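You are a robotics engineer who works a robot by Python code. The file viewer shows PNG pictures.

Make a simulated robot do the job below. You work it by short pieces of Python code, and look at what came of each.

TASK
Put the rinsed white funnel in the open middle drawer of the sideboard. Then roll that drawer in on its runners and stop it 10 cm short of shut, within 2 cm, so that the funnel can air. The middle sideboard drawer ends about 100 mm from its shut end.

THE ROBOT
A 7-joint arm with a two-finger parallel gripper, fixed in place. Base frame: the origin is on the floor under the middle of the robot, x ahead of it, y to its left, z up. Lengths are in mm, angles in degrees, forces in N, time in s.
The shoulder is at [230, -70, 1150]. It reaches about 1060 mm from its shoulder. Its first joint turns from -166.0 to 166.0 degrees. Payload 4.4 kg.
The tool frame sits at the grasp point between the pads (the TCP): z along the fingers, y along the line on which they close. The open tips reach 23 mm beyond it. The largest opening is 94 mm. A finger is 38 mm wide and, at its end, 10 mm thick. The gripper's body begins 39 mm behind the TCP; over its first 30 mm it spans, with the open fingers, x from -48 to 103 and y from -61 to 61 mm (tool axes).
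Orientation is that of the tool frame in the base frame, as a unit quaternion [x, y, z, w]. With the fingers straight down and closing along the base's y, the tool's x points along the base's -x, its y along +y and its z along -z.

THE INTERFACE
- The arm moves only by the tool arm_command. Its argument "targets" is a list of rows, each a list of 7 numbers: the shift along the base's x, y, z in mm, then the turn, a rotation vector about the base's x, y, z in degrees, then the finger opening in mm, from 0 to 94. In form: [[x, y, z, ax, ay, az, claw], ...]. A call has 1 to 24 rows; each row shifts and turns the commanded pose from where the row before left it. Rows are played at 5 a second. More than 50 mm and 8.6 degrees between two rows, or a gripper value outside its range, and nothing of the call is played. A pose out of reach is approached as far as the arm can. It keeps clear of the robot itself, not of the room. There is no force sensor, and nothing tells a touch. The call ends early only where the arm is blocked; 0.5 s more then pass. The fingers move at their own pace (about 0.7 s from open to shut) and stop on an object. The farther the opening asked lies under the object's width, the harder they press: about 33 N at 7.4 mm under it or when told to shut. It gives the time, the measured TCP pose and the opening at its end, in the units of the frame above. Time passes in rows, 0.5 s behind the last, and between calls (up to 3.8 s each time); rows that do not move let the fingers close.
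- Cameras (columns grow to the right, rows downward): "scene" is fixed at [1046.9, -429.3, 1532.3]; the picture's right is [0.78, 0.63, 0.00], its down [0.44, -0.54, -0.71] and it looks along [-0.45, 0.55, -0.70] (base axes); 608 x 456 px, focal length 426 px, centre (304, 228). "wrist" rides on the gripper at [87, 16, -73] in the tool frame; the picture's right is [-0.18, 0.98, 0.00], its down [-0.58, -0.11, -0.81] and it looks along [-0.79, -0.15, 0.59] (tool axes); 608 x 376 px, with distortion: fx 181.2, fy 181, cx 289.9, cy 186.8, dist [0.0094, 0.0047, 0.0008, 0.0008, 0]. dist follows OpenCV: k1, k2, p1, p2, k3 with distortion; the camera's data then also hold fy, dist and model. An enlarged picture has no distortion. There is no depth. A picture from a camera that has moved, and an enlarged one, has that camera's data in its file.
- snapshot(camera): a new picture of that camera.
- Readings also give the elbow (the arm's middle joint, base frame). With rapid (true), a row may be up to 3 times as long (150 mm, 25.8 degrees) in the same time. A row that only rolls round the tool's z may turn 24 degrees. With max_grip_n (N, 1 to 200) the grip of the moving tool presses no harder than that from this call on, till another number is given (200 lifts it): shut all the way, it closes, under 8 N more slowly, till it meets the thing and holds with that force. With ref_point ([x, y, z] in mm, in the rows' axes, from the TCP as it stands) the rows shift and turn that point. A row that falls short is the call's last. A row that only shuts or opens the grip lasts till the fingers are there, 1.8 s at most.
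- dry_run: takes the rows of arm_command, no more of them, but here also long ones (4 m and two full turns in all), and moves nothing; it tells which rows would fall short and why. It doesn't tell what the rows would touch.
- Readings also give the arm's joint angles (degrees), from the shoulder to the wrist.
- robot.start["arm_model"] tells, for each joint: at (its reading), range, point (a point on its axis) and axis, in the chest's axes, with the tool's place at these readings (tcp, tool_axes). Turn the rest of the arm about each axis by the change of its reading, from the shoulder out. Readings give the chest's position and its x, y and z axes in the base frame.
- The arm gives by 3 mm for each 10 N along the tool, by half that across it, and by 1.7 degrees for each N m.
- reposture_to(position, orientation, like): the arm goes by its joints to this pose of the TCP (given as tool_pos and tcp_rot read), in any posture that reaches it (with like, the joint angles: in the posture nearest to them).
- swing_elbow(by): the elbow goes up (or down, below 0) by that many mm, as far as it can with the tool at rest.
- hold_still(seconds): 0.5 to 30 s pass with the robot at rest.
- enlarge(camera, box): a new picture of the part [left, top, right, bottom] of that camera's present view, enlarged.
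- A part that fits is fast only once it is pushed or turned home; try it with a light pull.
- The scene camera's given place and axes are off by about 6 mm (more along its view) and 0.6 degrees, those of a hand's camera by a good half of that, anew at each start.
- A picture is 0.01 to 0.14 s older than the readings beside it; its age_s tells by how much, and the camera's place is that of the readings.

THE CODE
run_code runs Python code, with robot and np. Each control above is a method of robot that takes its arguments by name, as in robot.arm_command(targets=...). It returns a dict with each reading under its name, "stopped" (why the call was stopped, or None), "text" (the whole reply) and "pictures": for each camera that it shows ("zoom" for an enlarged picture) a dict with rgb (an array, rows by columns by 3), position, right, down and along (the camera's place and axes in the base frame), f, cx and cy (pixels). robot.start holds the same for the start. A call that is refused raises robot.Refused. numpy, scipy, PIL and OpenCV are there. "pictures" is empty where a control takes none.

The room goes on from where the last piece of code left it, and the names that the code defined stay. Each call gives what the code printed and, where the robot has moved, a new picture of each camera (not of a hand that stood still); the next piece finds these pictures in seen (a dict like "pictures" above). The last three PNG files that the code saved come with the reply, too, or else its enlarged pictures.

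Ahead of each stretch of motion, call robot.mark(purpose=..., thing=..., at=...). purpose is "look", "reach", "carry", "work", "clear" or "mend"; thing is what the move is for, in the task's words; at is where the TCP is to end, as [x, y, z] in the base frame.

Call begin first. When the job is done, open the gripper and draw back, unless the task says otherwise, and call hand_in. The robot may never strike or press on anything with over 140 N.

Request:
begin()

```text
The code runs in /workdir/runs/start0.
t: 0.0
tool_pos: [471.7, 427.8, 1131.9]
tcp_rot: [-0.001, 1.0, 0.0, 0.0]
finger_gap: 94.2
joint angles: [-64.0, 23.2, 0.3, 110.1, -0.2, 46.7, 64.4]
elbow: [327.9, 129.2, 1559.4]
chest position: [232.0, 1.8, 1149.6]
chest axes: [[1.0, 0.0004, -0.001], [-0.0004, 1.0, -0.0005], [0.001, 0.0005, 1.0]]
at 0 s; pictures: scene, wrist
```

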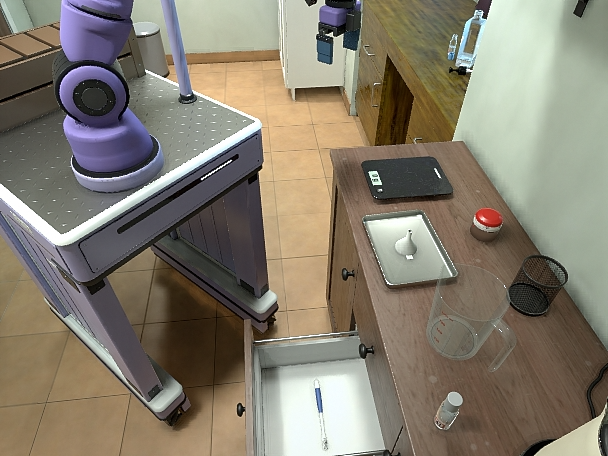

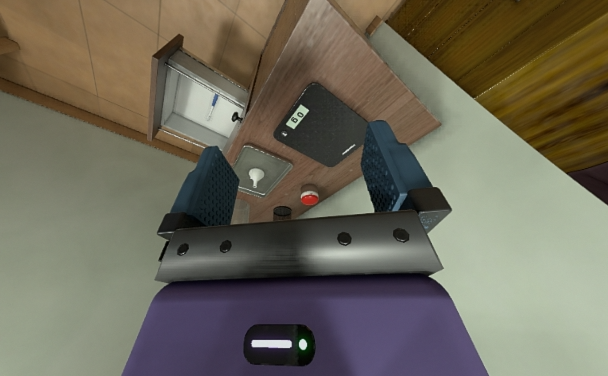

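```python
from PIL import Image
print(robot.start.keys())
for k,v in robot.start.items():
    if k!='pictures': print(k, v)
for c,p in robot.start['pictures'].items():
    print(c,{k:v for k,v in p.items() if k!='rgb'})
z=robot.enlarge(camera='scene',box=[350,190,470,300])
print(z['text'])
Image.fromarray(z['pictures']['zoom']['rgb']).save('a.png')
zf=z['pictures']['zoom']
z=robot.enlarge(camera='scene',box=[220,300,428,456])
Image.fromarray(z['pictures']['zoom']['rgb']).save('b.png')
zd=z['pictures']['zoom']
z=robot.enlarge(camera='wrist',box=[130,20,330,220])
Image.fromarray(z['pictures']['zoom']['rgb']).save('c.png')
zw=z['pictures']['zoom']
for p in (zf,zd,zw): print(p['rgb'].shape,{k:v for k,v in p.items() if k!='rgb'})
```

```text
dict_keys(['stopped', 'text', 't', 'tool_pos', 'tcp_rot', 'finger_gap', 'joint angles', 'elbow', 'chest position', 'chest axes', 'pictures', 'arm_model'])
stopped None
text t: 0.0
tool_pos: [471.7, 427.8, 1131.9]
tcp_rot: [-0.001, 1.0, 0.0, 0.0]
finger_gap: 94.2
joint angles: [-64.0, 23.2, 0.3, 110.1, -0.2, 46.7, 64.4]
elbow: [327.9, 129.2, 1559.4]
chest position: [232.0, 1.8, 1149.6]
chest axes: [[1.0, 0.0004, -0.001], [-0.0004, 1.0, -0.0005], [0.001, 0.0005, 1.0]]
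t 0.0
tool_pos [471.7, 427.8, 1131.9]
tcp_rot [-0.001, 1.0, 0.0, 0.0]
finger_gap 94.2
joint angles [-64.0, 23.2, 0.3, 110.1, -0.2, 46.7, 64.4]
elbow [327.9, 129.2, 1559.4]
chest position [232.0, 1.8, 1149.6]
chest axes [[1.0, 0.0004, -0.001], [-0.0004, 1.0, -0.0005], [0.001, 0.0005, 1.0]]
arm_model {'at': [-63.95, 23.17, 0.33, 110.15, -0.18, 46.65, 64.35], 'range': [[-164.0, 164.0], [-84.0, 118.0], [-147.0, 147.0], [2.0, 147.0], [-164.0, 164.0], [-115.0, 115.0], [-172.0, 172.0]], 'point': [[-1.0, -70.5, -159.5], [-1.2, -70.6, 0.5], [22.8, -21.2, 129.2], [95.6, 128.8, 413.0], [149.9, 241.4, 352.8], [238.6, 426.0, 160.0], [238.7, 426.1, 90.0]], 'axis': [[0.001, 0.0005, -1.0], [-0.8984, 0.4391, -0.0007], [0.1719, 0.3531, 0.9197], [-0.9007, 0.4343, 0.0016], [0.3153, 0.6564, -0.6854], [-0.9017, 0.4324, -0.0007], [0.0013, 0.0009, -1.0]], 'slides': [False, False, False, False, False, False, False], 'tcp': [238.8, 426.2, -17.0], 'tool_axes': [[-1.0, -0.0005, -0.0013], [-0.0005, 1.0, 0.0009], [0.0013, 0.0009, -1.0]]}
scene {'position': array([1046.9, -429.3, 1532.3]), 'right': array([0.7754, 0.6315, 0.    ]), 'down': array([ 0.4435, -0.5446, -0.7118]), 'along': array([-0.4495,  0.5519, -0.7024]), 'f': 425.8, 'cx': 304.0, 'cy': 228.0, 'age_s': 0.075}
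wrist {'position': array([ 384.4,  443.4, 1203.8]), 'right': array([1.836e-01, 9.830e-01, 2.000e-04]), 'down': array([ 0.5821, -0.1089,  0.8058]), 'along': array([ 0.7921, -0.1478, -0.5922]), 'f': 181.2, 'cx': 289.9, 'cy': 186.8, 'fy': 181.0, 'dist': array([0.0094, 0.0047, 0.0008, 0.0008, 0.    ]), 'model': 'radial', 'age_s': 0.09}
4.15 times; it has an f, cx and cy of its own
(456, 608, 3) {'position': array([1046.9, -429.3, 1532.3]), 'right': array([0.7754, 0.6315, 0.    ]), 'down': array([ 0.4435, -0.5446, -0.7118]), 'along': array([-0.4495,  0.5519, -0.7024]), 'f': 1765.3, 'cx': -135.4, 'cy': 157.5, 'age_s': 0.075}
(456, 608, 3) {'position': array([1046.9, -429.3, 1532.3]), 'right': array([0.7754, 0.6315, 0.    ]), 'down': array([ 0.4435, -0.5446, -0.7118]), 'along': array([-0.4495,  0.5519, -0.7024]), 'f': 1244.7, 'cx': 245.5, 'cy': -210.5, 'age_s': 0.075}
(378, 608, 3) {'position': array([ 384.4,  443.4, 1203.8]), 'right': array([1.836e-01, 9.830e-01, 2.000e-04]), 'down': array([ 0.5821, -0.1089,  0.8058]), 'along': array([ 0.7921, -0.1478, -0.5922]), 'f': 344.7, 'cx': 416.5, 'cy': 314.4, 'age_s': 0.09}
at 0 s; pictures: a.png, b.png, c.png
```

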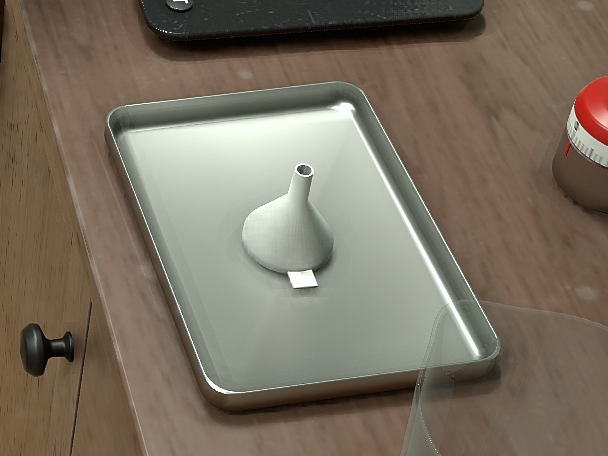

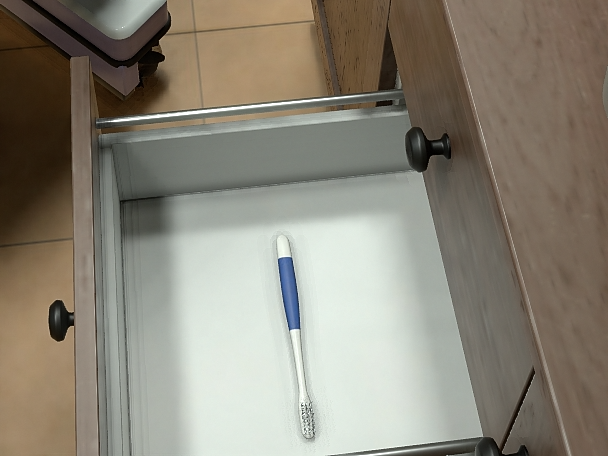

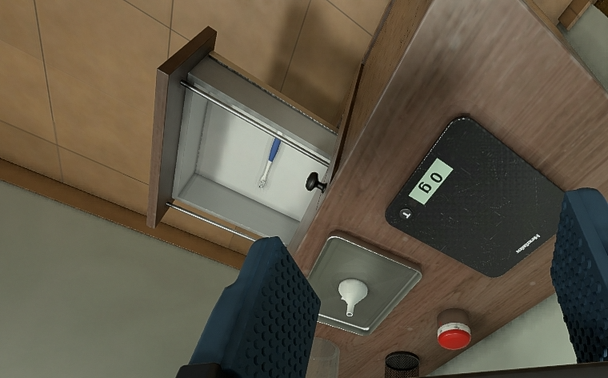

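```python
import cv2
from scipy.spatial.transform import Rotation as Rot
def ray(p,u,v):
    if 'dist' in p and p.get('dist') is not None:
        K=np.array([[p['f'],0,p['cx']],[0,p.get('fy',p['f']),p['cy']],[0,0,1.]])
        x,y=cv2.undistortPoints(np.array([[[u,v]]],float),K,np.array(p['dist']))[0,0]
    else:
        x=(u-p['cx'])/p['f']; y=(v-p['cy'])/p.get('fy',p['f'])
    d=np.array(p['along'])+x*np.array(p['right'])+y*np.array(p['down'])
    return np.array(p['position'],float),d/np.linalg.norm(d)
def atz(p,u,v,z):
    o,d=ray(p,u,v); return o+d*(z-o[2])/d[2]
def tri(*obs):
    A=np.zeros((3,3));b=np.zeros(3);rs=[]
    for p,u,v in obs:
        o,d=ray(p,u,v);M=np.eye(3)-np.outer(d,d);A+=M;b+=M@o;rs.append((o,M))
    X=np.linalg.solve(A,b)
    return X.round(1),[round(float(np.linalg.norm(M@(X-o))),1) for o,M in rs]
def proj(p,X):
    d=np.array(X,float)-p['position'];z=d@p['along'];x=d@p['right']/z;y=d@p['down']/z
    if p.get('dist') is not None:
        k1,k2,p1,p2,k3=p['dist'];r2=x*x+y*y;s=1+k1*r2+k2*r2*r2
        x,y=x*s+2*p1*x*y+p2*(r2+2*x*x),y*s+p1*(r2+2*y*y)+2*p2*x*y
    return np.array([p['cx']+p['f']*x,p['cy']+p.get('fy',p['f'])*y])
def zoom(cam,box,name=None):
    p=robot.enlarge(camera=cam,box=box)['pictures']['zoom']
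    if name: Image.fromarray(p['rgb']).save(name)
    return p
w1=zoom('wrist',[225,135,305,205],'a.png')
w2=zoom('wrist',[140,25,260,150],'b.png')
s1=zoom('scene',[375,215,445,275],'c.png')
for p in (w1,w2,s1): print(p['rgb'].shape,p['f'],p['cx'],p['cy'])
```

```text
(378, 608, 3) 975.8 438.1 279.3
(378, 608, 3) 551.8 575.9 489.1
(456, 608, 3) 3236.3 -501.6 98.8
at 0 s; pictures: a.png, b.png, c.png
```

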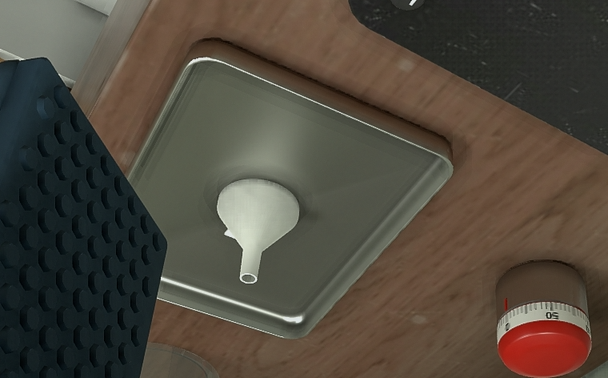

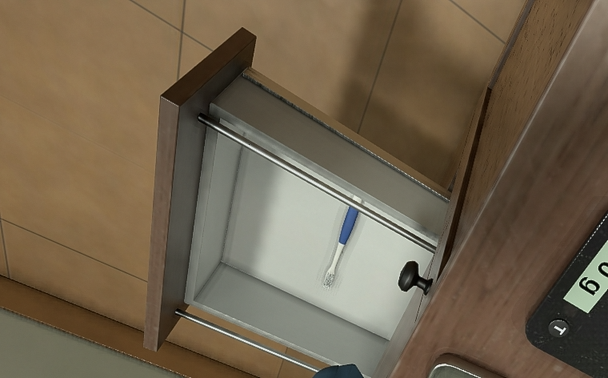

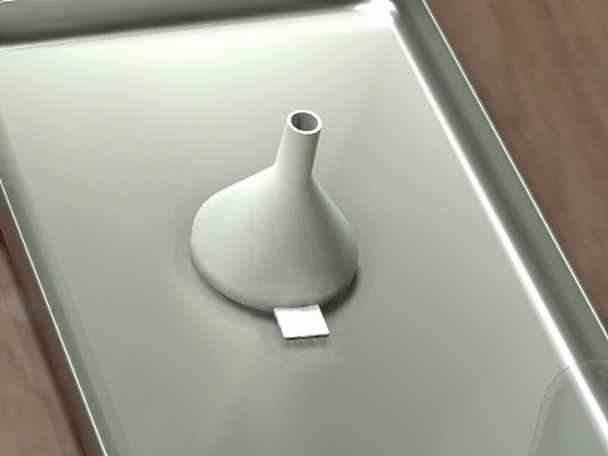

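```python
S0=robot.start['pictures']['scene'];W0=robot.start['pictures']['wrist']
print('tip',tri((s1,304,122),(w1,248.5,278.5)))
print('base ctr',tri((s1,274,249),(w1,258,207)))
print('tray corner near -x +y',tri((zf,111,112),(w1,198,60)))
print('tray corner +x +y',tri((zf,356,85),(w1,450,165)))
print('tray corner +x -y',tri((zf,498,353),(w1,303,337)))
print('brush head end',tri((zd,309,439),(w2,327,288)))
print('brush blue end',tri((zd,295,329),(w2,342,243)))
print('top knob',tri((zd,417,149),(w2,408,276)))
print('front corner outer',tri((zd,70,57),(w2,161,96)))
print('front corner inner',tri((zd,88,57),(w2,178,106)))
print('rail start',tri((zd,98,124),(w2,201,118)))
print('timer top',tri((S0,488,216),(W0,310,199)))
```

```text
tip (array([810.6, 245.7, 862.9]), [7.2, 7.2])
base ctr (array([811.1, 245.3, 808.1]), [6.9, 6.9])
tray corner near -x +y (array([683.7, 258.3, 819.9]), [7.1, 7.1])
tray corner +x +y (array([783. , 371.3, 820.4]), [6.2, 6.2])
tray corner +x -y (array([939.4, 235.3, 819.2]), [8.2, 8.2])
brush head end (array([856.9, -93.5, 349.6]), [8.6, 8.6])
brush blue end (array([787.4, -25.1, 347.9]), [7.4, 7.4])
top knob (array([795.8, 123.5, 484. ]), [4.6, 4.6])
front corner outer (array([515.2, -23.8, 538.1]), [7.6, 7.6])
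front corner inner (array([527. , -13.2, 537.4]), [6.8, 6.8])
rail start (array([555.4, -35.9, 478.7]), [7.0, 7.0])
timer top (array([923.4, 410.3, 857.5]), [6.2, 6.2])
at 0 s; pictures: none, as the robot has not moved
```

```python
s2=zoom('scene',[300,130,480,330],'a.png')
s3=zoom('scene',[225,360,329,456],'b.png')
s4=zoom('scene',[330,310,450,456],'c.png')
for p in (s2,s3,s4): print(p['rgb'].shape,p['f'],p['cx'],p['cy'])
print('door knob',tri((S0,345,274),(w2,408,276)))
for uv in [(331,150),(415,456),(462,141)]: print(uv,atz(S0,*uv,800))
```

```text
(456, 608, 3) 970.9 107.9 223.4
(456, 608, 3) 2022.7 432.2 -627.0
(456, 608, 3) 1330.0 35.4 -256.1
door knob (array([686.1, 195.7, 660.3]), [7.2, 7.2])
(331, 150) [430.37706202 456.23844111 800.        ]
(415, 456) [1040.21827425 -142.1292459   800.        ]
(462, 141) [715.05372592 750.74099552 800.        ]
at 0 s; pictures: a.png, b.png, c.png
```

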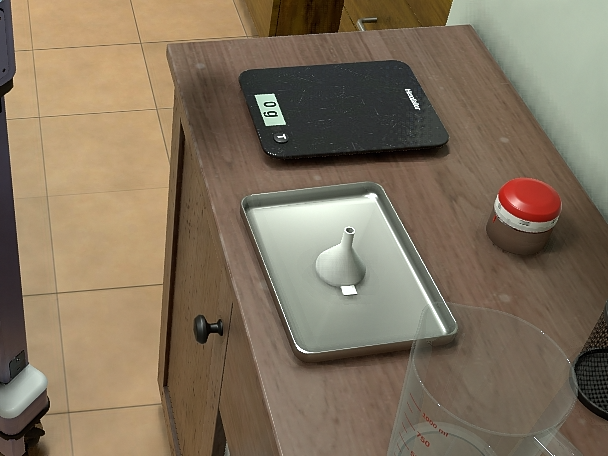

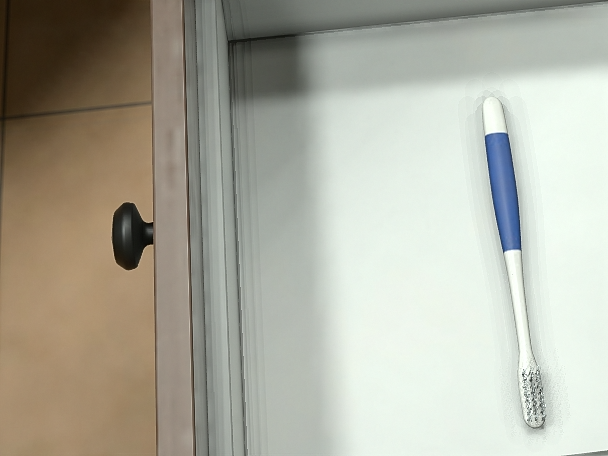

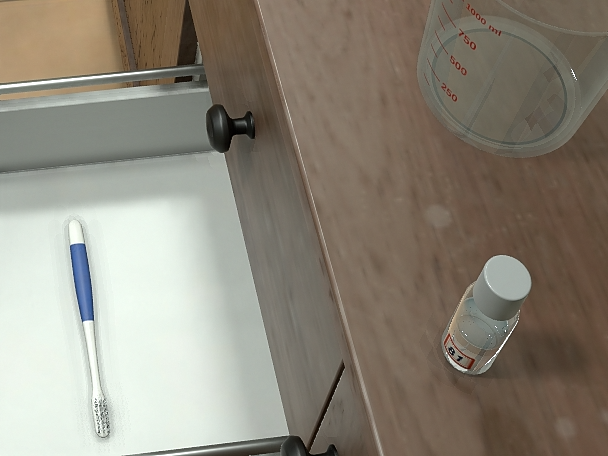

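```python
a=atz(s2,167,44,800);b=atz(s4,383,455,800);c=atz(s4,258,2,800)
print(a,b,c)
t=(b-a)/np.linalg.norm(b-a);n=np.array([-t[1],t[0],0]);print(t,n,np.degrees(np.arctan2(n[1],n[0])))
def L(P): P=np.array(P);return np.array([P@t,P@n,P[2]]).round(1)
def B(tt,nn,z): return tt*t+nn*n+np.array([0,0,z])
def atn(p,u,v,nn):
    o,d=ray(p,u,v); return o+d*(nn-o@n)/(d@n)
def att(p,u,v,tt):
    o,d=ray(p,u,v); return o+d*(tt-o@t)/(d@t)
print('edge',L(a),L(b),L(c))
print('cam',L(S0['position']),'shoulder',L([230,-70,1150]))
for z in (530,540):
  print('z',z)
  print(' front outer',L(atz(zd,70,57,z)),L(atz(s3,151,2,z)),L(atz(s3,157,454,z)))
  print(' front inner',L(atz(zd,88,57,z)),L(atz(s3,183,2,z)),L(atz(s3,194,454,z)))
  print(' top drawer lower edge',L(atz(s4,224,155,z)),L(atz(s4,288,432,z)),L(atz(s4,309,450,z)))
print('wrist front corners',L(atz(w2,161,96,538)),L(atz(w2,143,347,538)),L(atz(w2,178,106,538)),L(atz(w2,157,351,538)))
print('wrist edge',L(atz(w2,590,2,800)),L(atz(w2,392,375,800)))
print('knob mid',[L(atz(s3,128,236,z)) for z in (400,440,480)])
print('knob top',[L(atz(s4,218,128,z)) for z in (620,660,700)])
print('front bottom corner', tri((w2,243,27),(w2,243,27),(zd,70,57)) if 0 else L(att(w2,243,27,L(atz(w2,161,96,538))[0])))
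for z in (850,900): print('cart',atz(S0,260,122,z),atz(S0,62,243,z),atz(S0,117,170,z))
for nm,P in dict(funnel=(810.6,245.7,863),brushhead=(856.9,-93.5,349.6),blue=(787.4,-25.1,347.9),doorknob=(686.1,195.7,660.3)).items(): print(nm,L(P))
print('brush tail',L(atz(zd,282,235,350)))
print('floor corner',L(atz(zd,121,201,345)),L(atz(zd,410,172,345)),L(atz(s3,247,455,345)))
print('jug base',L(atz(S0,456,336,800)),'rim',[L(atz(S0,472,293,z)) for z in (940,960,980)])
```

```text
[425.72187873 457.05263269 800.        ] [1040.32458648 -141.39800095  800.        ] [843.33022762  51.54096878 800.        ]
[ 7.16458555e-01 -6.97629657e-01 -1.32527739e-16] [0.69762966 0.71645856 0.        ] 45.762860922013246
edge [-13.8 624.5 800. ] [844.  624.5 800. ] [568.3 625.3 800. ]
cam [1049.6  422.8 1532.3] shoulder [ 213.6  110.3 1150. ]
z 530
 front outer [377.7 334.2 530. ] [500.4 334.5 530. ] [725.7 333.4 530. ]
 front inner [379.7 351.  530. ] [502.4 351.5 530. ] [727.7 350.3 530. ]
 top drawer lower edge [533.3 637.6 530. ] [746.  636.9 530. ] [759.1 648.5 530. ]
z 540
 front outer [384.4 335.1 540. ] [505.9 335.3 540. ] [728.9 334.3 540. ]
 front inner [386.4 351.7 540. ] [507.9 352.2 540. ] [730.9 351.  540. ]
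 top drawer lower edge [538.4 635.5 540. ] [749.  634.7 540. ] [762.  646.2 540. ]
wrist front corners [386.3 350.2 538. ] [780.5 343.8 538. ] [386.9 365.4 538. ] [777.7 361.7 538. ]
wrist edge [ 34.6 641.1 800. ] [366.9 639.8 800. ]
knob mid [array([569.3, 307.9, 400. ]), array([586.3, 312. , 440. ]), array([603.3, 316.1, 480. ])]
knob top [array([557.4, 618.6, 620. ]), array([579., 610., 660.]), array([600.6, 601.4, 700. ])]
front bottom corner [386.3 351.5 304.5]
cart [215.42231876 379.03555288 850.        ] [ 226.64064405 -266.28616412  850.        ] [ 88.49509459 -36.28474975 850.        ]
cart [276.35429013 319.7994725  900.        ] [ 286.75051917 -278.23207031  900.        ] [158.72848939 -65.08551556 900.        ]
funnel [409.4 741.5 863. ]
brushhead [679.2 530.8 349.6]
blue [581.6 531.3 347.9]
doorknob [355.  618.9 660.3]
brush tail [488.8 524.1 350. ]
floor corner [431.8 366.8 345. ] [434.1 665.5 345. ] [672.1 365.4 345. ]
jug base [643.9 767.8 800. ] rim [array([644.1, 759.8, 940. ]), array([657.8, 748.4, 960. ]), array([671.5, 737. , 980. ])]
at 0 s; pictures: none, as the robot has not moved
```

```python
from scipy.interpolate import CubicSpline
cmdP=np.array(robot.start['tool_pos'],float); cmdR=Rot.from_quat(robot.start['tcp_rot']); cmdG=94.0
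R0=Rot.from_quat([0,1,0,0])
def ease(N,ramp=0.3):
    u=(np.arange(2000)+.5)/2000
    v=np.minimum(1,np.minimum(u,1-u)/ramp); v=np.sin(v*np.pi/2)
    s=np.r_[0,np.cumsum(v)];s/=s[-1]
    return np.interp(np.arange(N+1)/N,np.linspace(0,1,2001),s)
def bez(ctrl,u):
    P=np.array(ctrl,float)[None].repeat(len(u),0)
    while P.shape[1]>1: P=P[:,:-1]*(1-u[:,None,None])+P[:,1:]*u[:,None,None]
    return P[:,0]
def plan(ctrl,N,R=None,g=None,rspan=(0,1),gspan=(0,1),ramp=0.3):
    u=np.linspace(0,1,800);C=bez([cmdP]+list(ctrl),u)
    l=np.r_[0,np.cumsum(np.linalg.norm(np.diff(C,axis=0),axis=1))]
    s=ease(N,ramp)
    P=np.c_[[np.interp(s*l[-1],l,C[:,k]) for k in range(3)]].T
    rv=np.zeros(3) if R is None else (R*cmdR.inv()).as_rotvec(degrees=True)
    fr=np.clip((s-rspan[0])/(rspan[1]-rspan[0]),0,1); fg=np.clip((s-gspan[0])/(gspan[1]-gspan[0]),0,1)
    g=cmdG if g is None else g
    rows=[[*(P[i+1]-P[i]),*(rv*(fr[i+1]-fr[i])),cmdG+(g-cmdG)*fg[i+1]] for i in range(N)]
    A=np.array(rows);print('len',l[-1].round(),'max step',np.linalg.norm(A[:,:3],axis=1).max().round(1),'max turn',np.linalg.norm(A[:,3:6],axis=1).max().round(1))
    return [[float(round(x,3)) for x in r] for r in rows],P,fr
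def play(rows,**k):
    global cmdP,cmdR,cmdG,last
    last=robot.arm_command(targets=rows,**k)
    for r in rows:
        cmdP=cmdP+np.array(r[:3]);cmdR=Rot.from_rotvec(r[3:6],degrees=True)*cmdR;cmdG=r[6]
    print(last['text']);print('cmd',cmdP.round(1),L(cmdP),'stopped',last['stopped'])
    return last
goal=np.array([811,246,925.])
rows,P,_=plan([[700,305,1080],[811,246,1020],goal],13,R=R0,g=50,gspan=(0.1,0.8))
print(robot.dry_run(targets=rows)['text'])
robot.mark(purpose='reach',thing='white funnel',at=[811,246,862])
play(rows)
w3=zoom('wrist',[200,60,380,220],'a.png')
s5=zoom('scene',[365,140,475,280],'b.png')
```

```text
len 465.0 max step 45.7 max turn 0.0
every row is in reach
t: 3.8
tool_pos: [809.8, 244.3, 927.5]
tcp_rot: [-0.001, 1.0, 0.002, 0.0]
finger_gap: 50.0
joint angles: [-29.2, 50.0, -0.9, 94.6, 1.6, 35.2, 27.1]
elbow: [567.0, 119.6, 1419.5]
joints allow a turn about the tool's z of: [190.0, -250.0]
chest position: [232.5, 1.5, 1149.5]
chest axes: [[1.0, 0.0, -0.0015], [0.0, 1.0, -0.0003], [0.0015, 0.0003, 1.0]]
cmd [811. 246. 925.] [409.4 742.  925. ] stopped None
at 4 s; pictures: scene, wrist, a.png, b.png
```

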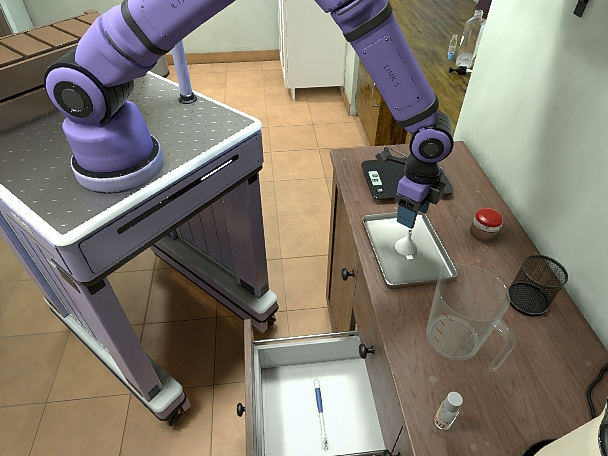

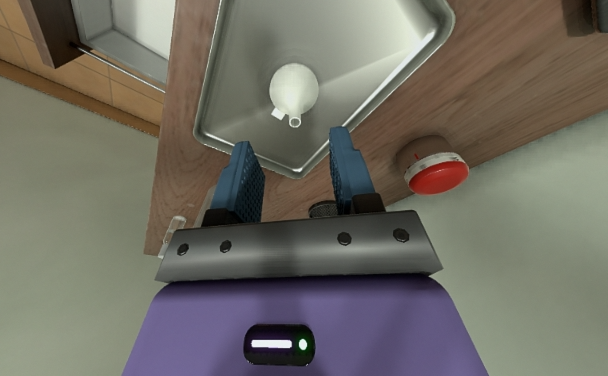

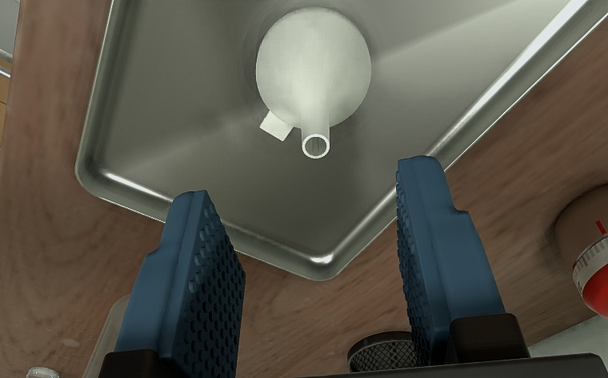

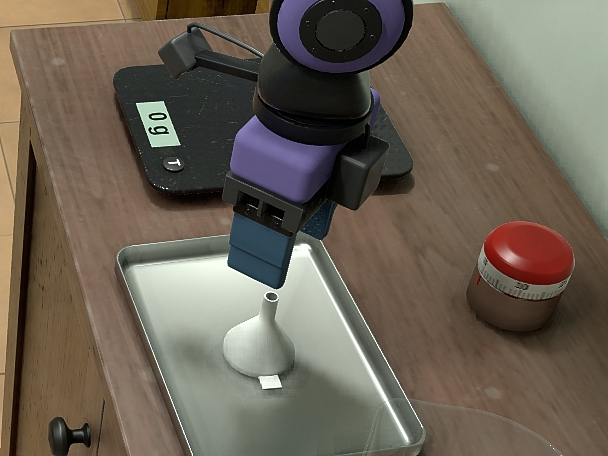

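```python
print({k:v for k,v in w3.items() if k!='rgb'})
print({k:v for k,v in seen['wrist'].items() if k!='rgb'})
print('tip w1,w3',tri((w1,248.5,278.5),(w3,315.7,146)))
print('tip s1,w3',tri((s1,304,122),(w3,315.7,146)))
print('tray corner', tri((w1,303,337),(w3,328,279)), tri((zf,498,353),(w3,328,279)))
for z in (855,860,865,870): print(z,atz(w3,315.7,146,z))
for z in (802,806,810): print(z,atz(w3,313.5,68,z))
TP=np.array(last['tool_pos']);TR=Rot.from_quat(last['tcp_rot'])
def tool(p): return TP+TR.apply(p)
def draw(p,pts,name,sc=2):
    im=cv2.resize(p['rgb'],None,fx=sc,fy=sc,interpolation=cv2.INTER_CUBIC)
    for X in pts:
        u,v=proj(p,X);cv2.circle(im,(int(round((u+.5)*sc-.5)),int(round((v+.5)*sc-.5))),3,(255,0,0),-1)
    Image.fromarray(im).save(name)
pts=[tool([x,y,23]) for x in (-19,19) for y in (-35,-25,25,35)]
draw(w3,pts+[tool([0,0,0]),tool([0,0,64])],'a.png')
s6=zoom('scene',[385,180,445,260])
draw(s6,pts+[tool([87,16,-73])],'b.png')
```

```text
{'position': array([ 721.1,  260. , 1000.2]), 'right': array([0.1818, 0.9834, 0.0054]), 'down': array([ 0.5815, -0.1119,  0.8058]), 'along': array([ 0.793 , -0.1433, -0.5921]), 'f': 428.5, 'cx': 303.9, 'cy': 298.9, 'age_s': 0.091}
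{'position': array([ 721.1,  260. , 1000.2]), 'right': array([0.1818, 0.9834, 0.0054]), 'down': array([ 0.5815, -0.1119,  0.8058]), 'along': array([ 0.793 , -0.1433, -0.5921]), 'f': 181.2, 'cx': 289.9, 'cy': 186.8, 'fy': 181.0, 'dist': array([0.0094, 0.0047, 0.0008, 0.0008, 0.    ]), 'model': 'radial', 'age_s': 0.091}
tip w1,w3 (array([812.3, 249.8, 866.7]), [1.9, 1.9])
tip s1,w3 (array([809.4, 244.8, 861.4]), [5.2, 5.2])
tray corner (array([952.6, 236.2, 815.1]), [2.2, 2.2]) (array([937.8, 232.8, 819.2]), [5.6, 5.6])
855 [818.59188899 247.40467334 855.        ]
860 [815.23473028 247.83839671 860.        ]
865 [811.87757157 248.27212008 865.        ]
870 [808.52041286 248.70584345 870.        ]
802 [814.52804121 248.22412563 802.        ]
806 [812.64251061 248.46178202 806.        ]
810 [810.75698001 248.69943842 810.        ]
at 4 s; pictures: a.png, b.png
```

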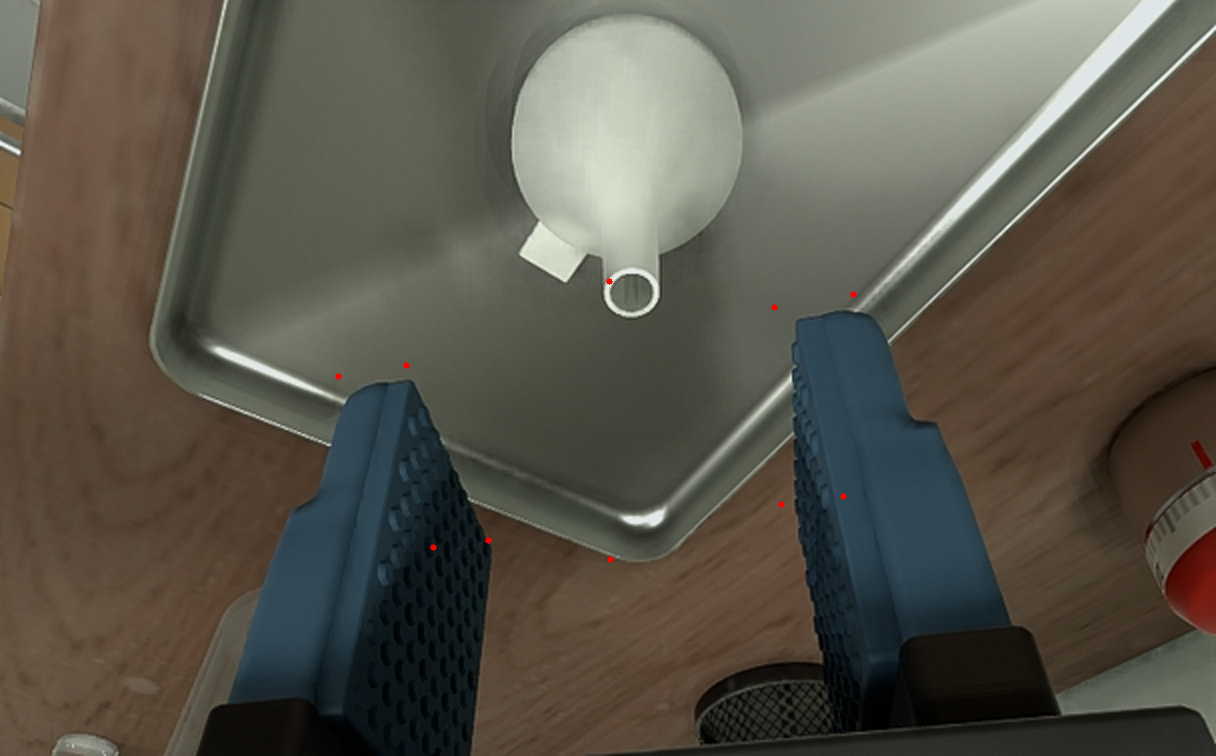

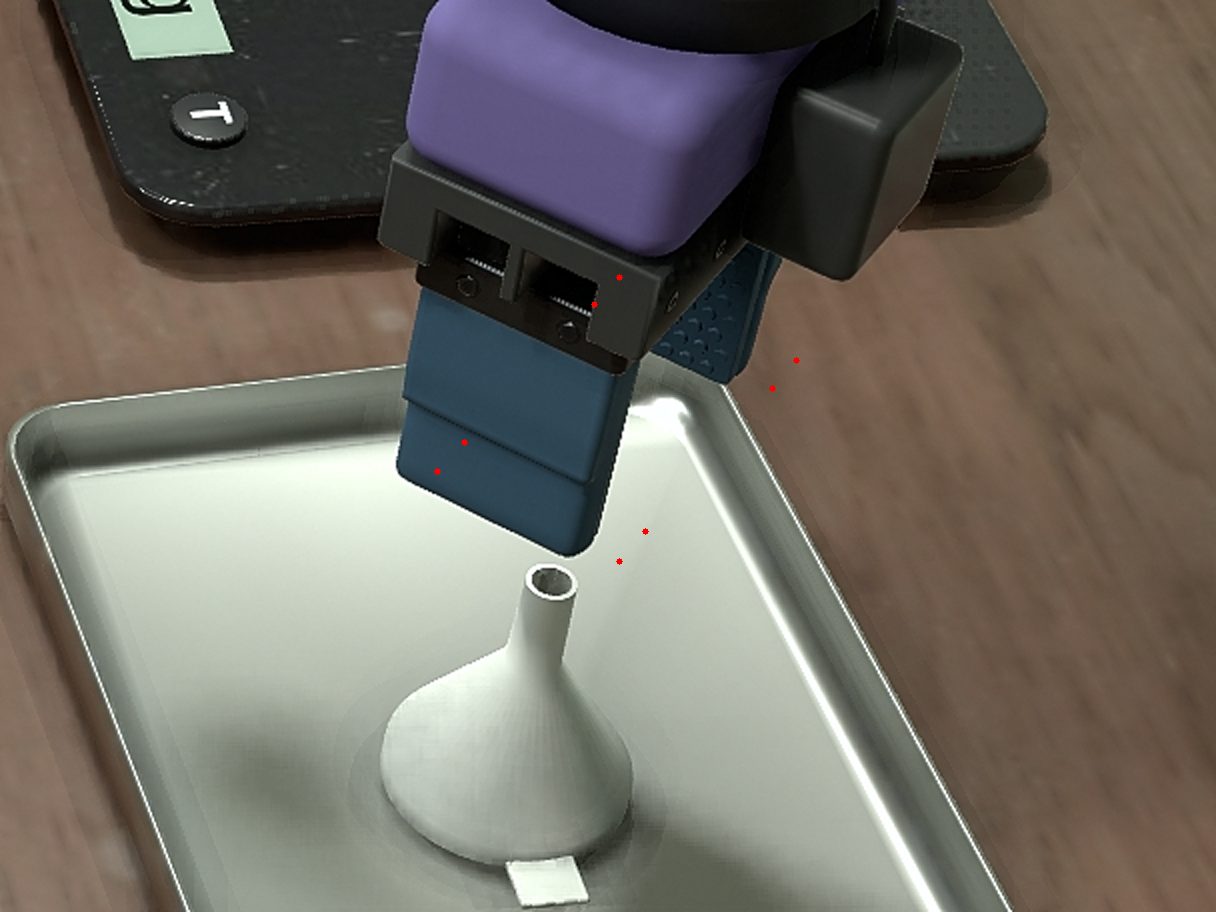

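```python
rows,P,_=plan([[812,247.5,900],[812,247.5,865]],5,g=30,ramp=0.4)
play(rows)
e=np.array(last['tool_pos'])-np.array([811.5,247,866])
print(e)
if np.abs(e).max()<3.5:
    play([[0,0,0,0,0,0,0]],max_grip_n=14)
w4=zoom('wrist',[220,90,370,230],'a.png')
s7=zoom('scene',[375,200,445,275],'b.png')
```

```text
len 60.0 max step 16.9 max turn 0.0
t: 5.4
tool_pos: [811.5, 247.6, 867.1]
tcp_rot: [-0.002, 1.0, -0.001, 0.0]
finger_gap: 30.3
joint angles: [-29.5, 56.0, -1.1, 92.6, 1.7, 31.6, 27.3]
elbow: [588.1, 130.1, 1374.8]
joints allow a turn about the tool's z of: [190.0, -250.0]
chest position: [231.4, 0.5, 1149.6]
chest axes: [[1.0, 0.0, -0.0015], [0.0, 1.0, -0.0003], [0.0015, 0.0003, 1.0]]
cmd [812.  247.5 865. ] [409.1 743.8 865. ] stopped None
[0.  0.6 1.1]
t: 6.8
tool_pos: [809.7, 247.2, 867.5]
tcp_rot: [-0.002, 1.0, 0.0, 0.0]
finger_gap: 9.7
joint angles: [-29.4, 55.9, -1.0, 92.8, 1.7, 31.4, 27.3]
elbow: [586.0, 129.6, 1378.7]
joints allow a turn about the tool's z of: [190.0, -250.0]
chest position: [231.3, 0.5, 1149.6]
chest axes: [[1.0, 0.0, -0.0015], [0.0, 1.0, -0.0004], [0.0015, 0.0004, 1.0]]
cmd [812.  247.5 865. ] [409.1 743.8 865. ] stopped None
at 7 s; pictures: scene, wrist, a.png, b.png
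```

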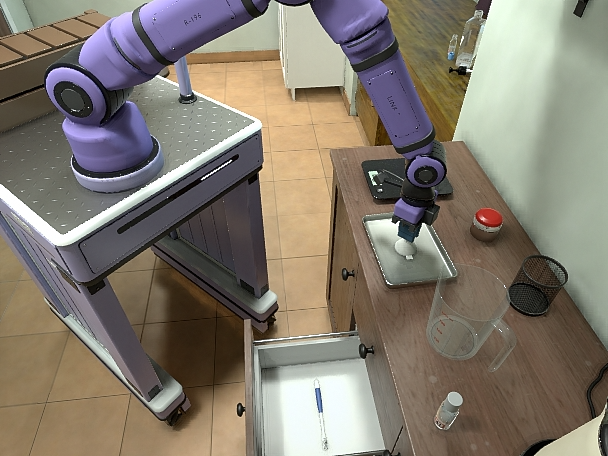

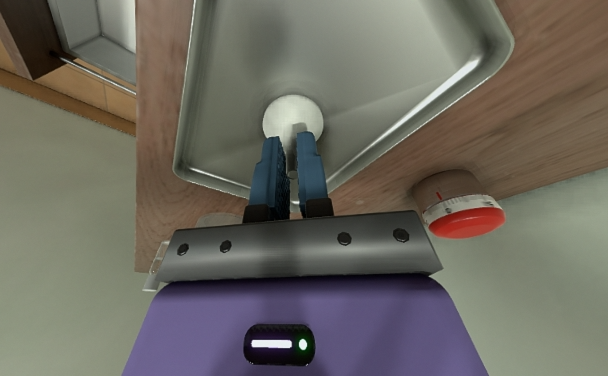

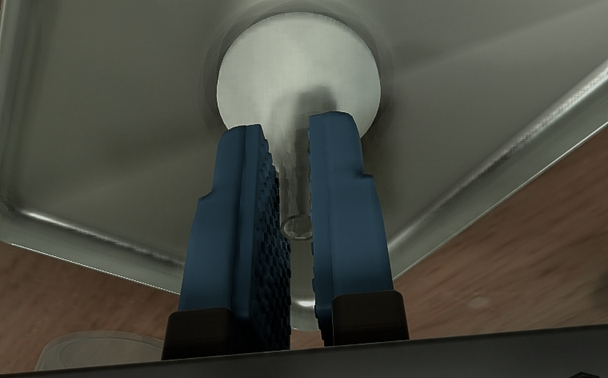

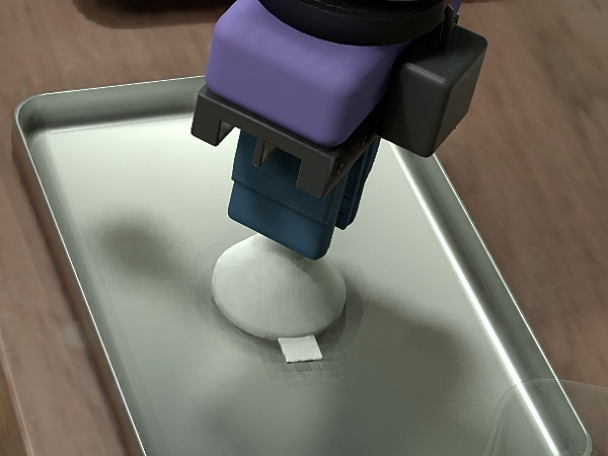

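```python
goal=B(585,468,500)
rows,P,_=plan([cmdP+[0,0,120],B(480,620,1020),B(585,468,1040),B(585,468,760),goal],20,ramp=0.25)
for p in P: print(L(p))
print(robot.dry_run(targets=rows)['text'])
```

```text
len 767.0 max step 46.9 max turn 0.0
[409.1 743.8 865. ]
[409.2 743.6 872.3]
[410.9 740.8 893.2]
[417.7 729.2 923.2]
[432.7 704.3 952.6]
[454.4 669.1 972.7]
[479.  629.9 979.5]
[503.8 591.1 972.1]
[526.2 556.4 950.4]
[544.4 528.7 917.4]
[557.9 508.3 877.5]
[567.5 493.9 834. ]
[574.2 483.9 788.7]
[578.8 477.1 742.6]
[581.8 472.7 696. ]
[583.6 470.1 649.2]
[584.5 468.7 603.1]
[584.9 468.2 561.5]
[585.  468.  528.5]
[585.  468.  507.3]
[585. 468. 500.]
every row is in reach
at 7 s; pictures: scene, wrist
```

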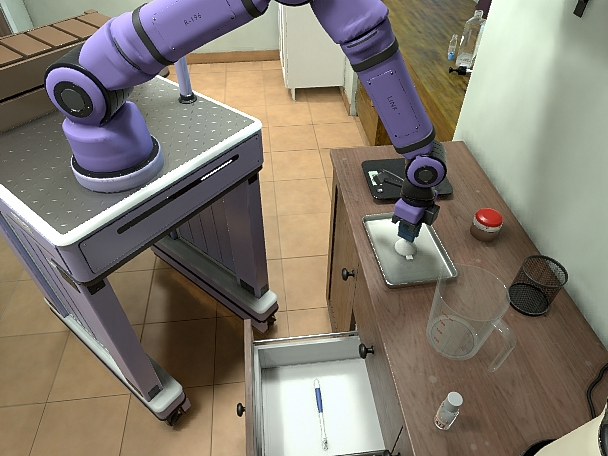

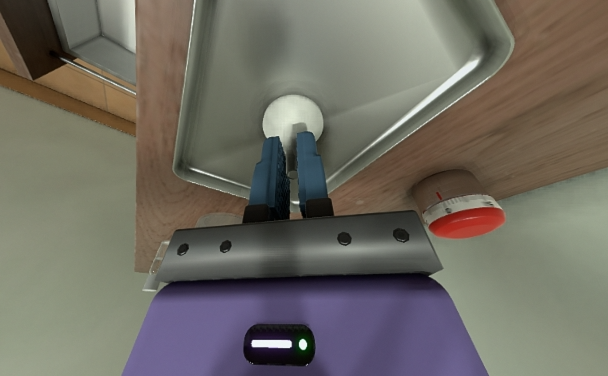

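```python
robot.mark(purpose='carry',thing='white funnel',at=[float(x) for x in B(585,468,412).round()])
play(rows)
W5=last['pictures']['wrist']
w5=zoom('wrist',[140,0,460,200],'a.png')
s8=zoom('scene',[220,300,428,456],'b.png')
```

```text
t: 11.2
tool_pos: [745.7, -76.8, 500.1]
tcp_rot: [-0.002, 1.0, 0.0, 0.0]
finger_gap: 9.7
joint angles: [0.7, 92.1, 0.1, 86.7, -2.9, 1.2, 2.1]
elbow: [692.3, -74.1, 1090.1]
joints allow a turn about the tool's z of: [250.0, -330.0]
chest position: [233.2, -0.5, 1150.0]
chest axes: [[1.0, 0.0, -0.0016], [0.0, 1.0, 0.0003], [0.0016, -0.0003, 1.0]]
cmd [745.6 -72.8 500. ] [585. 468. 500.] stopped None
Traceback (most recent call last):
  File "code10", line 4, in <module>
    W5=last['pictures']['wrist']
       ~~~~~~~~~~~~~~~~^^^^^^^^^
KeyError: 'wrist'
at 11 s; pictures: scene, wrist
```

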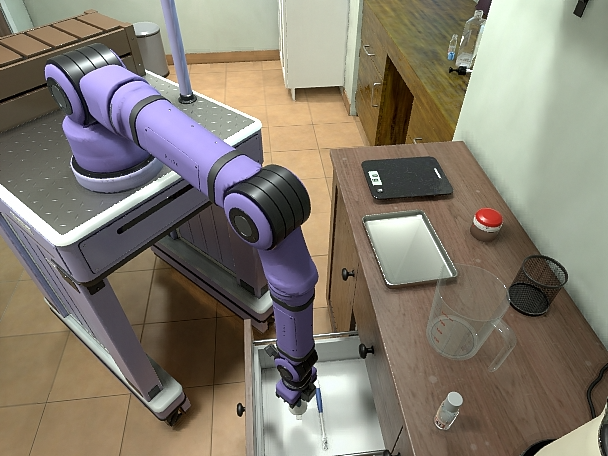

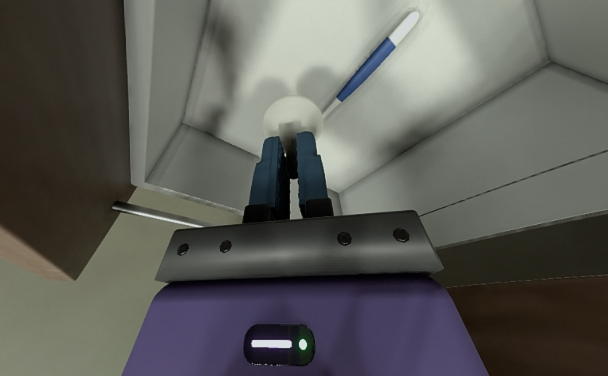

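```python
W5=seen['wrist']
w5=zoom('wrist',[270,0,450,130],'a.png')
w6=zoom('wrist',[40,90,260,300],'b.png')
s8=zoom('scene',[235,330,385,456],'c.png')
print(W5['position'],w5['position'])
```

```text
[658.3 -60.6 573.3] [658.3 -60.6 573.3]
at 11 s; pictures: a.png, b.png, c.png
```

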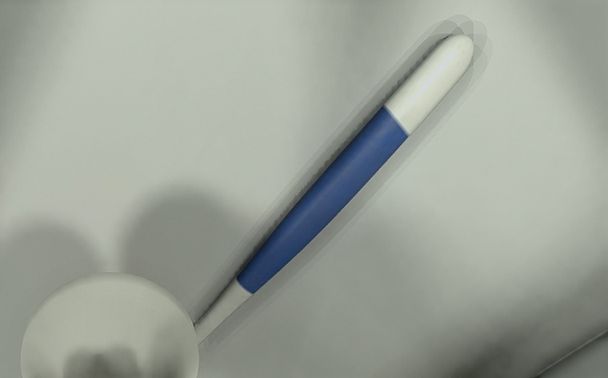

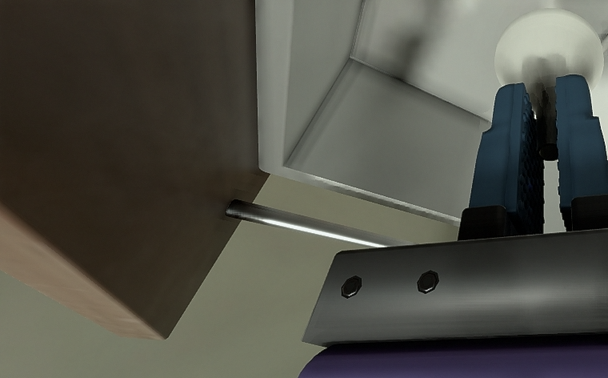

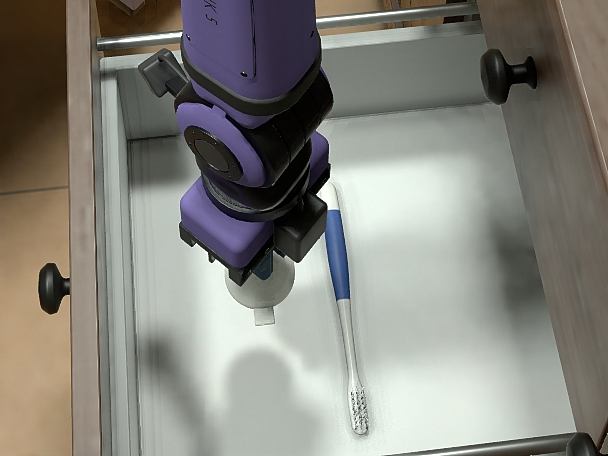

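```python
from scipy.optimize import least_squares
OBS={
'tip':[('s',s1,304,122),('w',w1,248.5,278.5),('w',w3,315.7,146)],
'neck':[('s',s3,512.5,250),('w',w2,342,243),('w',w5,245,287)],
'blue2':[('s',s3,495.5,133),('w',w5,398,120)],
'tail':[('s',s3,491,97),('w',w5,469,38)],
'floorfar':[('w',w2,222,262),('w',w6,351,58)],
'panelfar_in':[('w',w2,157,351),('w',w6,165,338)],
'railfar':[('w',w2,177,311),('w',w6,228,209)],
'panel_out':[('s',zd,70,57),('w',w2,161,96)],
'panel_in':[('s',zd,88,57),('w',w2,178,106)],
'rail':[('s',zd,98,124),('w',w2,201,118)],
'doorknob':[('s',s2,201,329),('w',w2,408,276)],
}
KNOWN=[('s',s6,244,257.5,tool([0,-35,23]))]
Wb=np.c_[W0['right'],W0['down'],W0['along']]
def fix(kind,p,x):
    e=x[:6] if kind=='s' else x[6:12]
    M=np.c_[p['right'],p['down'],p['along']]
    M2=M@Rot.from_rotvec(e[3:],degrees=True).as_matrix()
    q=dict(p);q['position']=p['position']+M@e[:3];q['right'],q['down'],q['along']=M2.T
    return q
def BA():
    names=list(OBS)
    x0=np.r_[np.zeros(12),np.concatenate([tri(*[o[1:] for o in OBS[k]])[0] for k in names])]
    def res(x):
        r=list(x[:12]/np.array([4,4,7,.4,.4,.4,2,2,2.5,.25,.25,.25]))
        for i,k in enumerate(names):
            X=x[12+3*i:15+3*i]
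            for kind,p,u,v in OBS[k]:
                q=fix(kind,p,x);d=np.linalg.norm(X-q['position'])
                sg=np.hypot(1.2,p['f']*(1.0/d+0.002)) if kind=='w' else np.hypot(1.2,p['f']*0.5/d)
                r+=list((proj(q,X)-[u,v])/sg)
        for kind,p,u,v,X in KNOWN:
            q=fix(kind,p,x);d=np.linalg.norm(X-q['position']);r+=list((proj(q,X)-[u,v])/(p['f']*1.3/d))
        return np.array(r)
    s=least_squares(res,x0,loss='soft_l1');C=np.linalg.inv(s.jac.T@s.jac);sd=np.sqrt(np.diag(C))
    print('err',s.x[:12].round(2),'cost',s.cost,'max res',np.abs(s.fun).max())
    for i,k in enumerate(names): print(k,L(s.x[12+3*i:15+3*i]),sd[12+3*i:15+3*i].round(1))
    return s.x
E=BA()
S=lambda p:fix('s',p,E); Wc=lambda p:fix('w',p,E)
print('tray floor: funnel base',[ (z,atz(Wc(w3),313.5,68,z).round(1),atz(S(s1),274,249,z).round(1)) for z in (800,805,810)])
print('tab',[(z,L(atz(S(s1),283,338,z)),L(atz(S(s1),328,335,z)),L(atz(Wc(w3),260,127,z)),L(atz(Wc(w3),283,141,z))) for z in (800,804,808)])
```

```text
err [ 1.37  0.5   1.18  0.11  0.39  0.2  -1.69 -0.88  0.35  0.32 -0.24  0.03] cost 2.8130652916195764 max res 1.2723763191188868
tip [410.5 742.7 860.8] [1.4 2.3 2.2]
neck [578.8 531.5 346.1] [2.6 2.6 4. ]
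blue2 [508.2 532.1 346. ] [2.3 2.9 5. ]
tail [483.3 533.1 342.2] [2.2 3.2 5.5]
floorfar [734.3 369.3 335.1] [25.7 38.7 49.2]
panelfar_in [769.1 356.  540.5] [4.4 6.7 2.5]
railfar [730.4 358.1 484.4] [5.8 9.4 4.8]
panel_out [382.1 344.2 539.9] [2.5 2.9 4. ]
panel_in [383.1 360.2 538.7] [2.5 2.9 3.9]
rail [419.2 363.4 479.9] [2.6 2.9 4.3]
doorknob [354.4 620.1 659.2] [2.2 3.  3.3]
tray floor: funnel base [(800, array([813. , 246.1, 800. ]), array([810.7, 251.5, 800. ])), (805, array([810.7, 246.4, 805. ]), array([812.3, 246.9, 805. ])), (810, array([808.4, 246.7, 810. ]), array([813.9, 242.2, 810. ]))]
tab [(800, array([441. , 737.8, 800. ]), array([441.5, 751.6, 800. ]), array([449.7, 737.4, 800. ]), array([450.1, 751.2, 800. ])), (804, array([444.3, 736.1, 804. ]), array([444.8, 749.8, 804. ]), array([447.4, 736.4, 804. ]), array([447.8, 749.9, 804. ])), (808, array([447.7, 734.4, 808. ]), array([448.1, 748. , 808. ]), array([445.1, 735.4, 808. ]), array([445.5, 748.7, 808. ]))]
at 11 s; pictures: none, as the robot has not moved
```

```python
rows,P,_=plan([B(585,469,416)],5,ramp=0.4)
print(robot.dry_run(targets=rows)['text'])
play(rows)
w7=zoom('wrist',[270,0,520,160],'a.png')
w8=zoom('wrist',[40,60,300,270],'b.png')
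s9=zoom('scene',[265,380,345,450],'c.png')
```

```text
len 84.0 max step 23.7 max turn 0.0
every row is in reach
t: 12.5
tool_pos: [743.9, -72.0, 415.9]
tcp_rot: [-0.002, 1.0, 0.0, -0.001]
finger_gap: 9.7
joint angles: [0.5, 102.9, 0.2, 73.4, -2.8, 3.7, 2.1]
elbow: [675.8, -71.7, 1005.7]
joints allow a turn about the tool's z of: [240.0, -240.0]
chest position: [233.2, -0.5, 1150.0]
chest axes: [[1.0, 0.0, -0.0016], [0.0, 1.0, 0.0003], [0.0016, -0.0003, 1.0]]
cmd [746.3 -72.1 416. ] [585. 469. 416.] stopped None
at 12 s; pictures: scene, wrist, a.png, b.png, c.png
```

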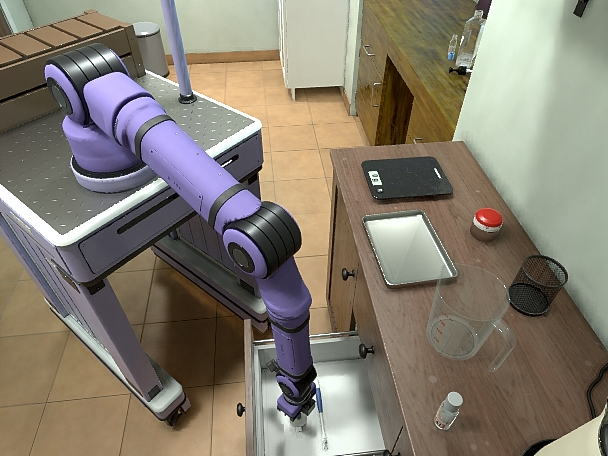

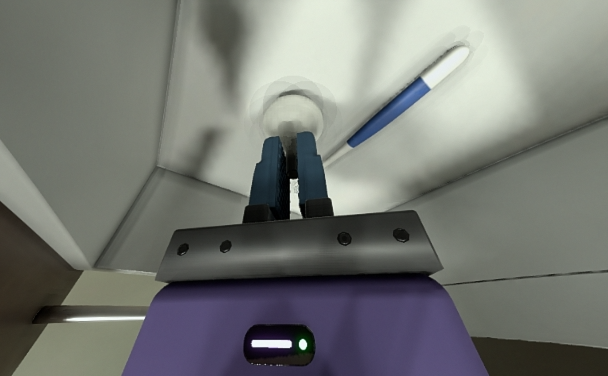

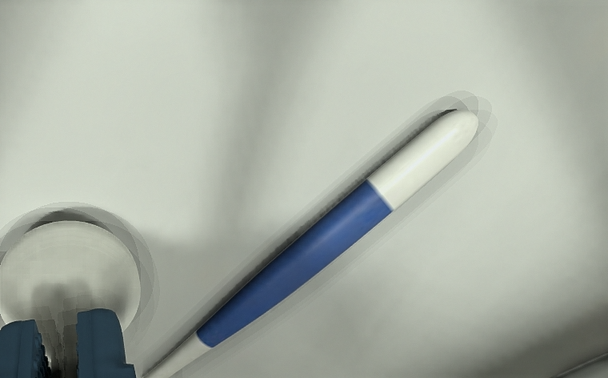

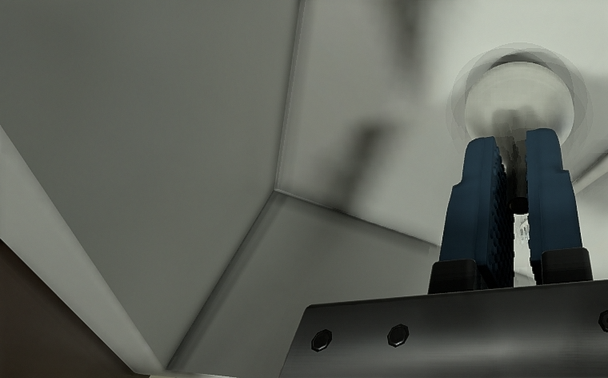

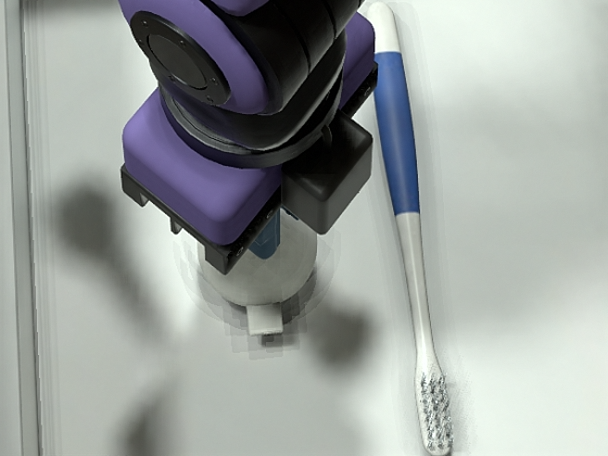

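```python
OBS['neck'].append(('w',w7,203,340));OBS['blue2'].append(('w',w7,380.5,195));OBS['tail'].append(('w',w7,475,116))
OBS['floorfar'].append(('w',w8,276,190))
OBS['railfar'].append(('w',seen['wrist'],38,316))
E=BA()
print(tri((Wc(w6),351,58),(Wc(w8),276,190)), tri((Wc(w5),245,287),(Wc(w7),203,340)),tri((Wc(w5),398,120),(Wc(w7),380.5,195)))
for z in (335,340,345): print(z,'near corner',L(atz(S(zd),121,201,z)),'far',L(atz(Wc(w8),276,190,z)),L(atz(Wc(w6),351,58,z)))
print('blue width', np.linalg.norm(atz(Wc(w7),367,180,342)-atz(Wc(w7),393,211,342)))
print(w7['position'])
```

```text
err [ 1.46  0.61  1.73  0.14  0.39  0.28 -1.74 -0.84  0.39  0.32 -0.25  0.04] cost 4.482249649666519 max res 1.265726017147401
tip [410.6 742.7 860.9] [1.4 2.3 2.2]
neck [578.3 530.9 346.6] [2.5 2.4 3.2]
blue2 [507.9 531.5 347. ] [2.3 2.6 3.6]
tail [483.3 532.4 344.6] [2.2 2.8 3.8]
floorfar [731.7 370.  338.1] [4.5 6.5 6.3]
panelfar_in [769.2 355.8 540.5] [4.2 6.3 2.5]
railfar [735.1 357.1 482.2] [2.6 3.8 2.3]
panel_out [381.6 344.2 540.7] [2.4 2.9 3.8]
panel_in [382.7 360.2 539.5] [2.4 2.8 3.7]
rail [418.8 363.3 480.7] [2.5 2.8 4. ]
doorknob [354.3 619.9 659.6] [2.2 2.9 3.2]
(array([ 782.2, -245.1,  338.4]), [0.3, 0.3]) (array([786.7, -22.8, 343.5]), [0.2, 0.2]) (array([735.2,  26.9, 345.9]), [0.3, 0.3])
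335 near corner [423.  374.8 335. ] far [736.4 369.3 335. ] [734.4 369.2 335. ]
340 near corner [425.6 375.  340. ] far [729.  370.8 340. ] [729.8 370.1 340. ]
345 near corner [428.2 375.2 345. ] far [721.6 372.3 345. ] [725.2 371.1 345. ]
blue width 16.870436458670714
[655.4 -57.4 489.2]
at 12 s; pictures: none, as the robot has not moved
```

```python
rows,P,_=plan([B(585,469,400)],3,ramp=0.5)
play(rows)
w9=zoom('wrist',[220,60,370,200],'a.png')
s10=zoom('scene',[265,380,345,450],'b.png')
print('knob',[L(att(S(s3),u,236,577)) for u in (111,128,143)],L(att(S(s3),128,202,577)))
print('top knob',[L(att(S(s4),u,v,577)) for u,v in ((206,129),(218,128),(232,127),(252,124))])
print('top drawer lower edge',[L(atz(S(s4),u,v,543)) for u,v in ((224,155),(288,432))])
print('front outer',[L(atz(S(s3),u,v,540)) for u,v in ((151,2),(157,454))])
print('counter edge',[L(atz(S(p),u,v,802)) for p,u,v in ((s2,167,44),(s4,383,455),(s4,258,2))])
```

```text
len 16.0 max step 8.0 max turn 0.0
t: 13.3
tool_pos: [744.5, -72.8, 402.8]
tcp_rot: [-0.002, 1.0, 0.0, 0.0]
finger_gap: 9.7
joint angles: [0.5, 104.9, 0.3, 70.7, -2.8, 4.5, 2.1]
elbow: [670.2, -73.4, 992.2]
joints allow a turn about the tool's z of: [230.0, -230.0]
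chest position: [233.0, -0.5, 1150.1]
chest axes: [[1.0, 0.0, -0.0014], [0.0, 1.0, 0.0002], [0.0014, -0.0002, 1.0]]
cmd [746.3 -72.1 400. ] [585. 469. 400.] stopped None
knob [array([577. , 309. , 429.5]), array([577. , 317.8, 426.8]), array([577. , 325.7, 424.5])] [577.  322.2 468.9]
top knob [array([577. , 608.3, 658.4]), array([577. , 617.2, 657.9]), array([577. , 627.6, 657.1]), array([577. , 642.3, 658.1])]
top drawer lower edge [array([539. , 642.1, 543. ]), array([749. , 639.5, 543. ])]
front outer [array([502.6, 342.9, 540. ]), array([725.7, 340.1, 540. ])]
counter edge [array([-13.1, 635.6, 802. ]), array([844.2, 628. , 802. ]), array([569.1, 631.3, 802. ])]
at 13 s; pictures: scene, wrist, a.png, b.png
```

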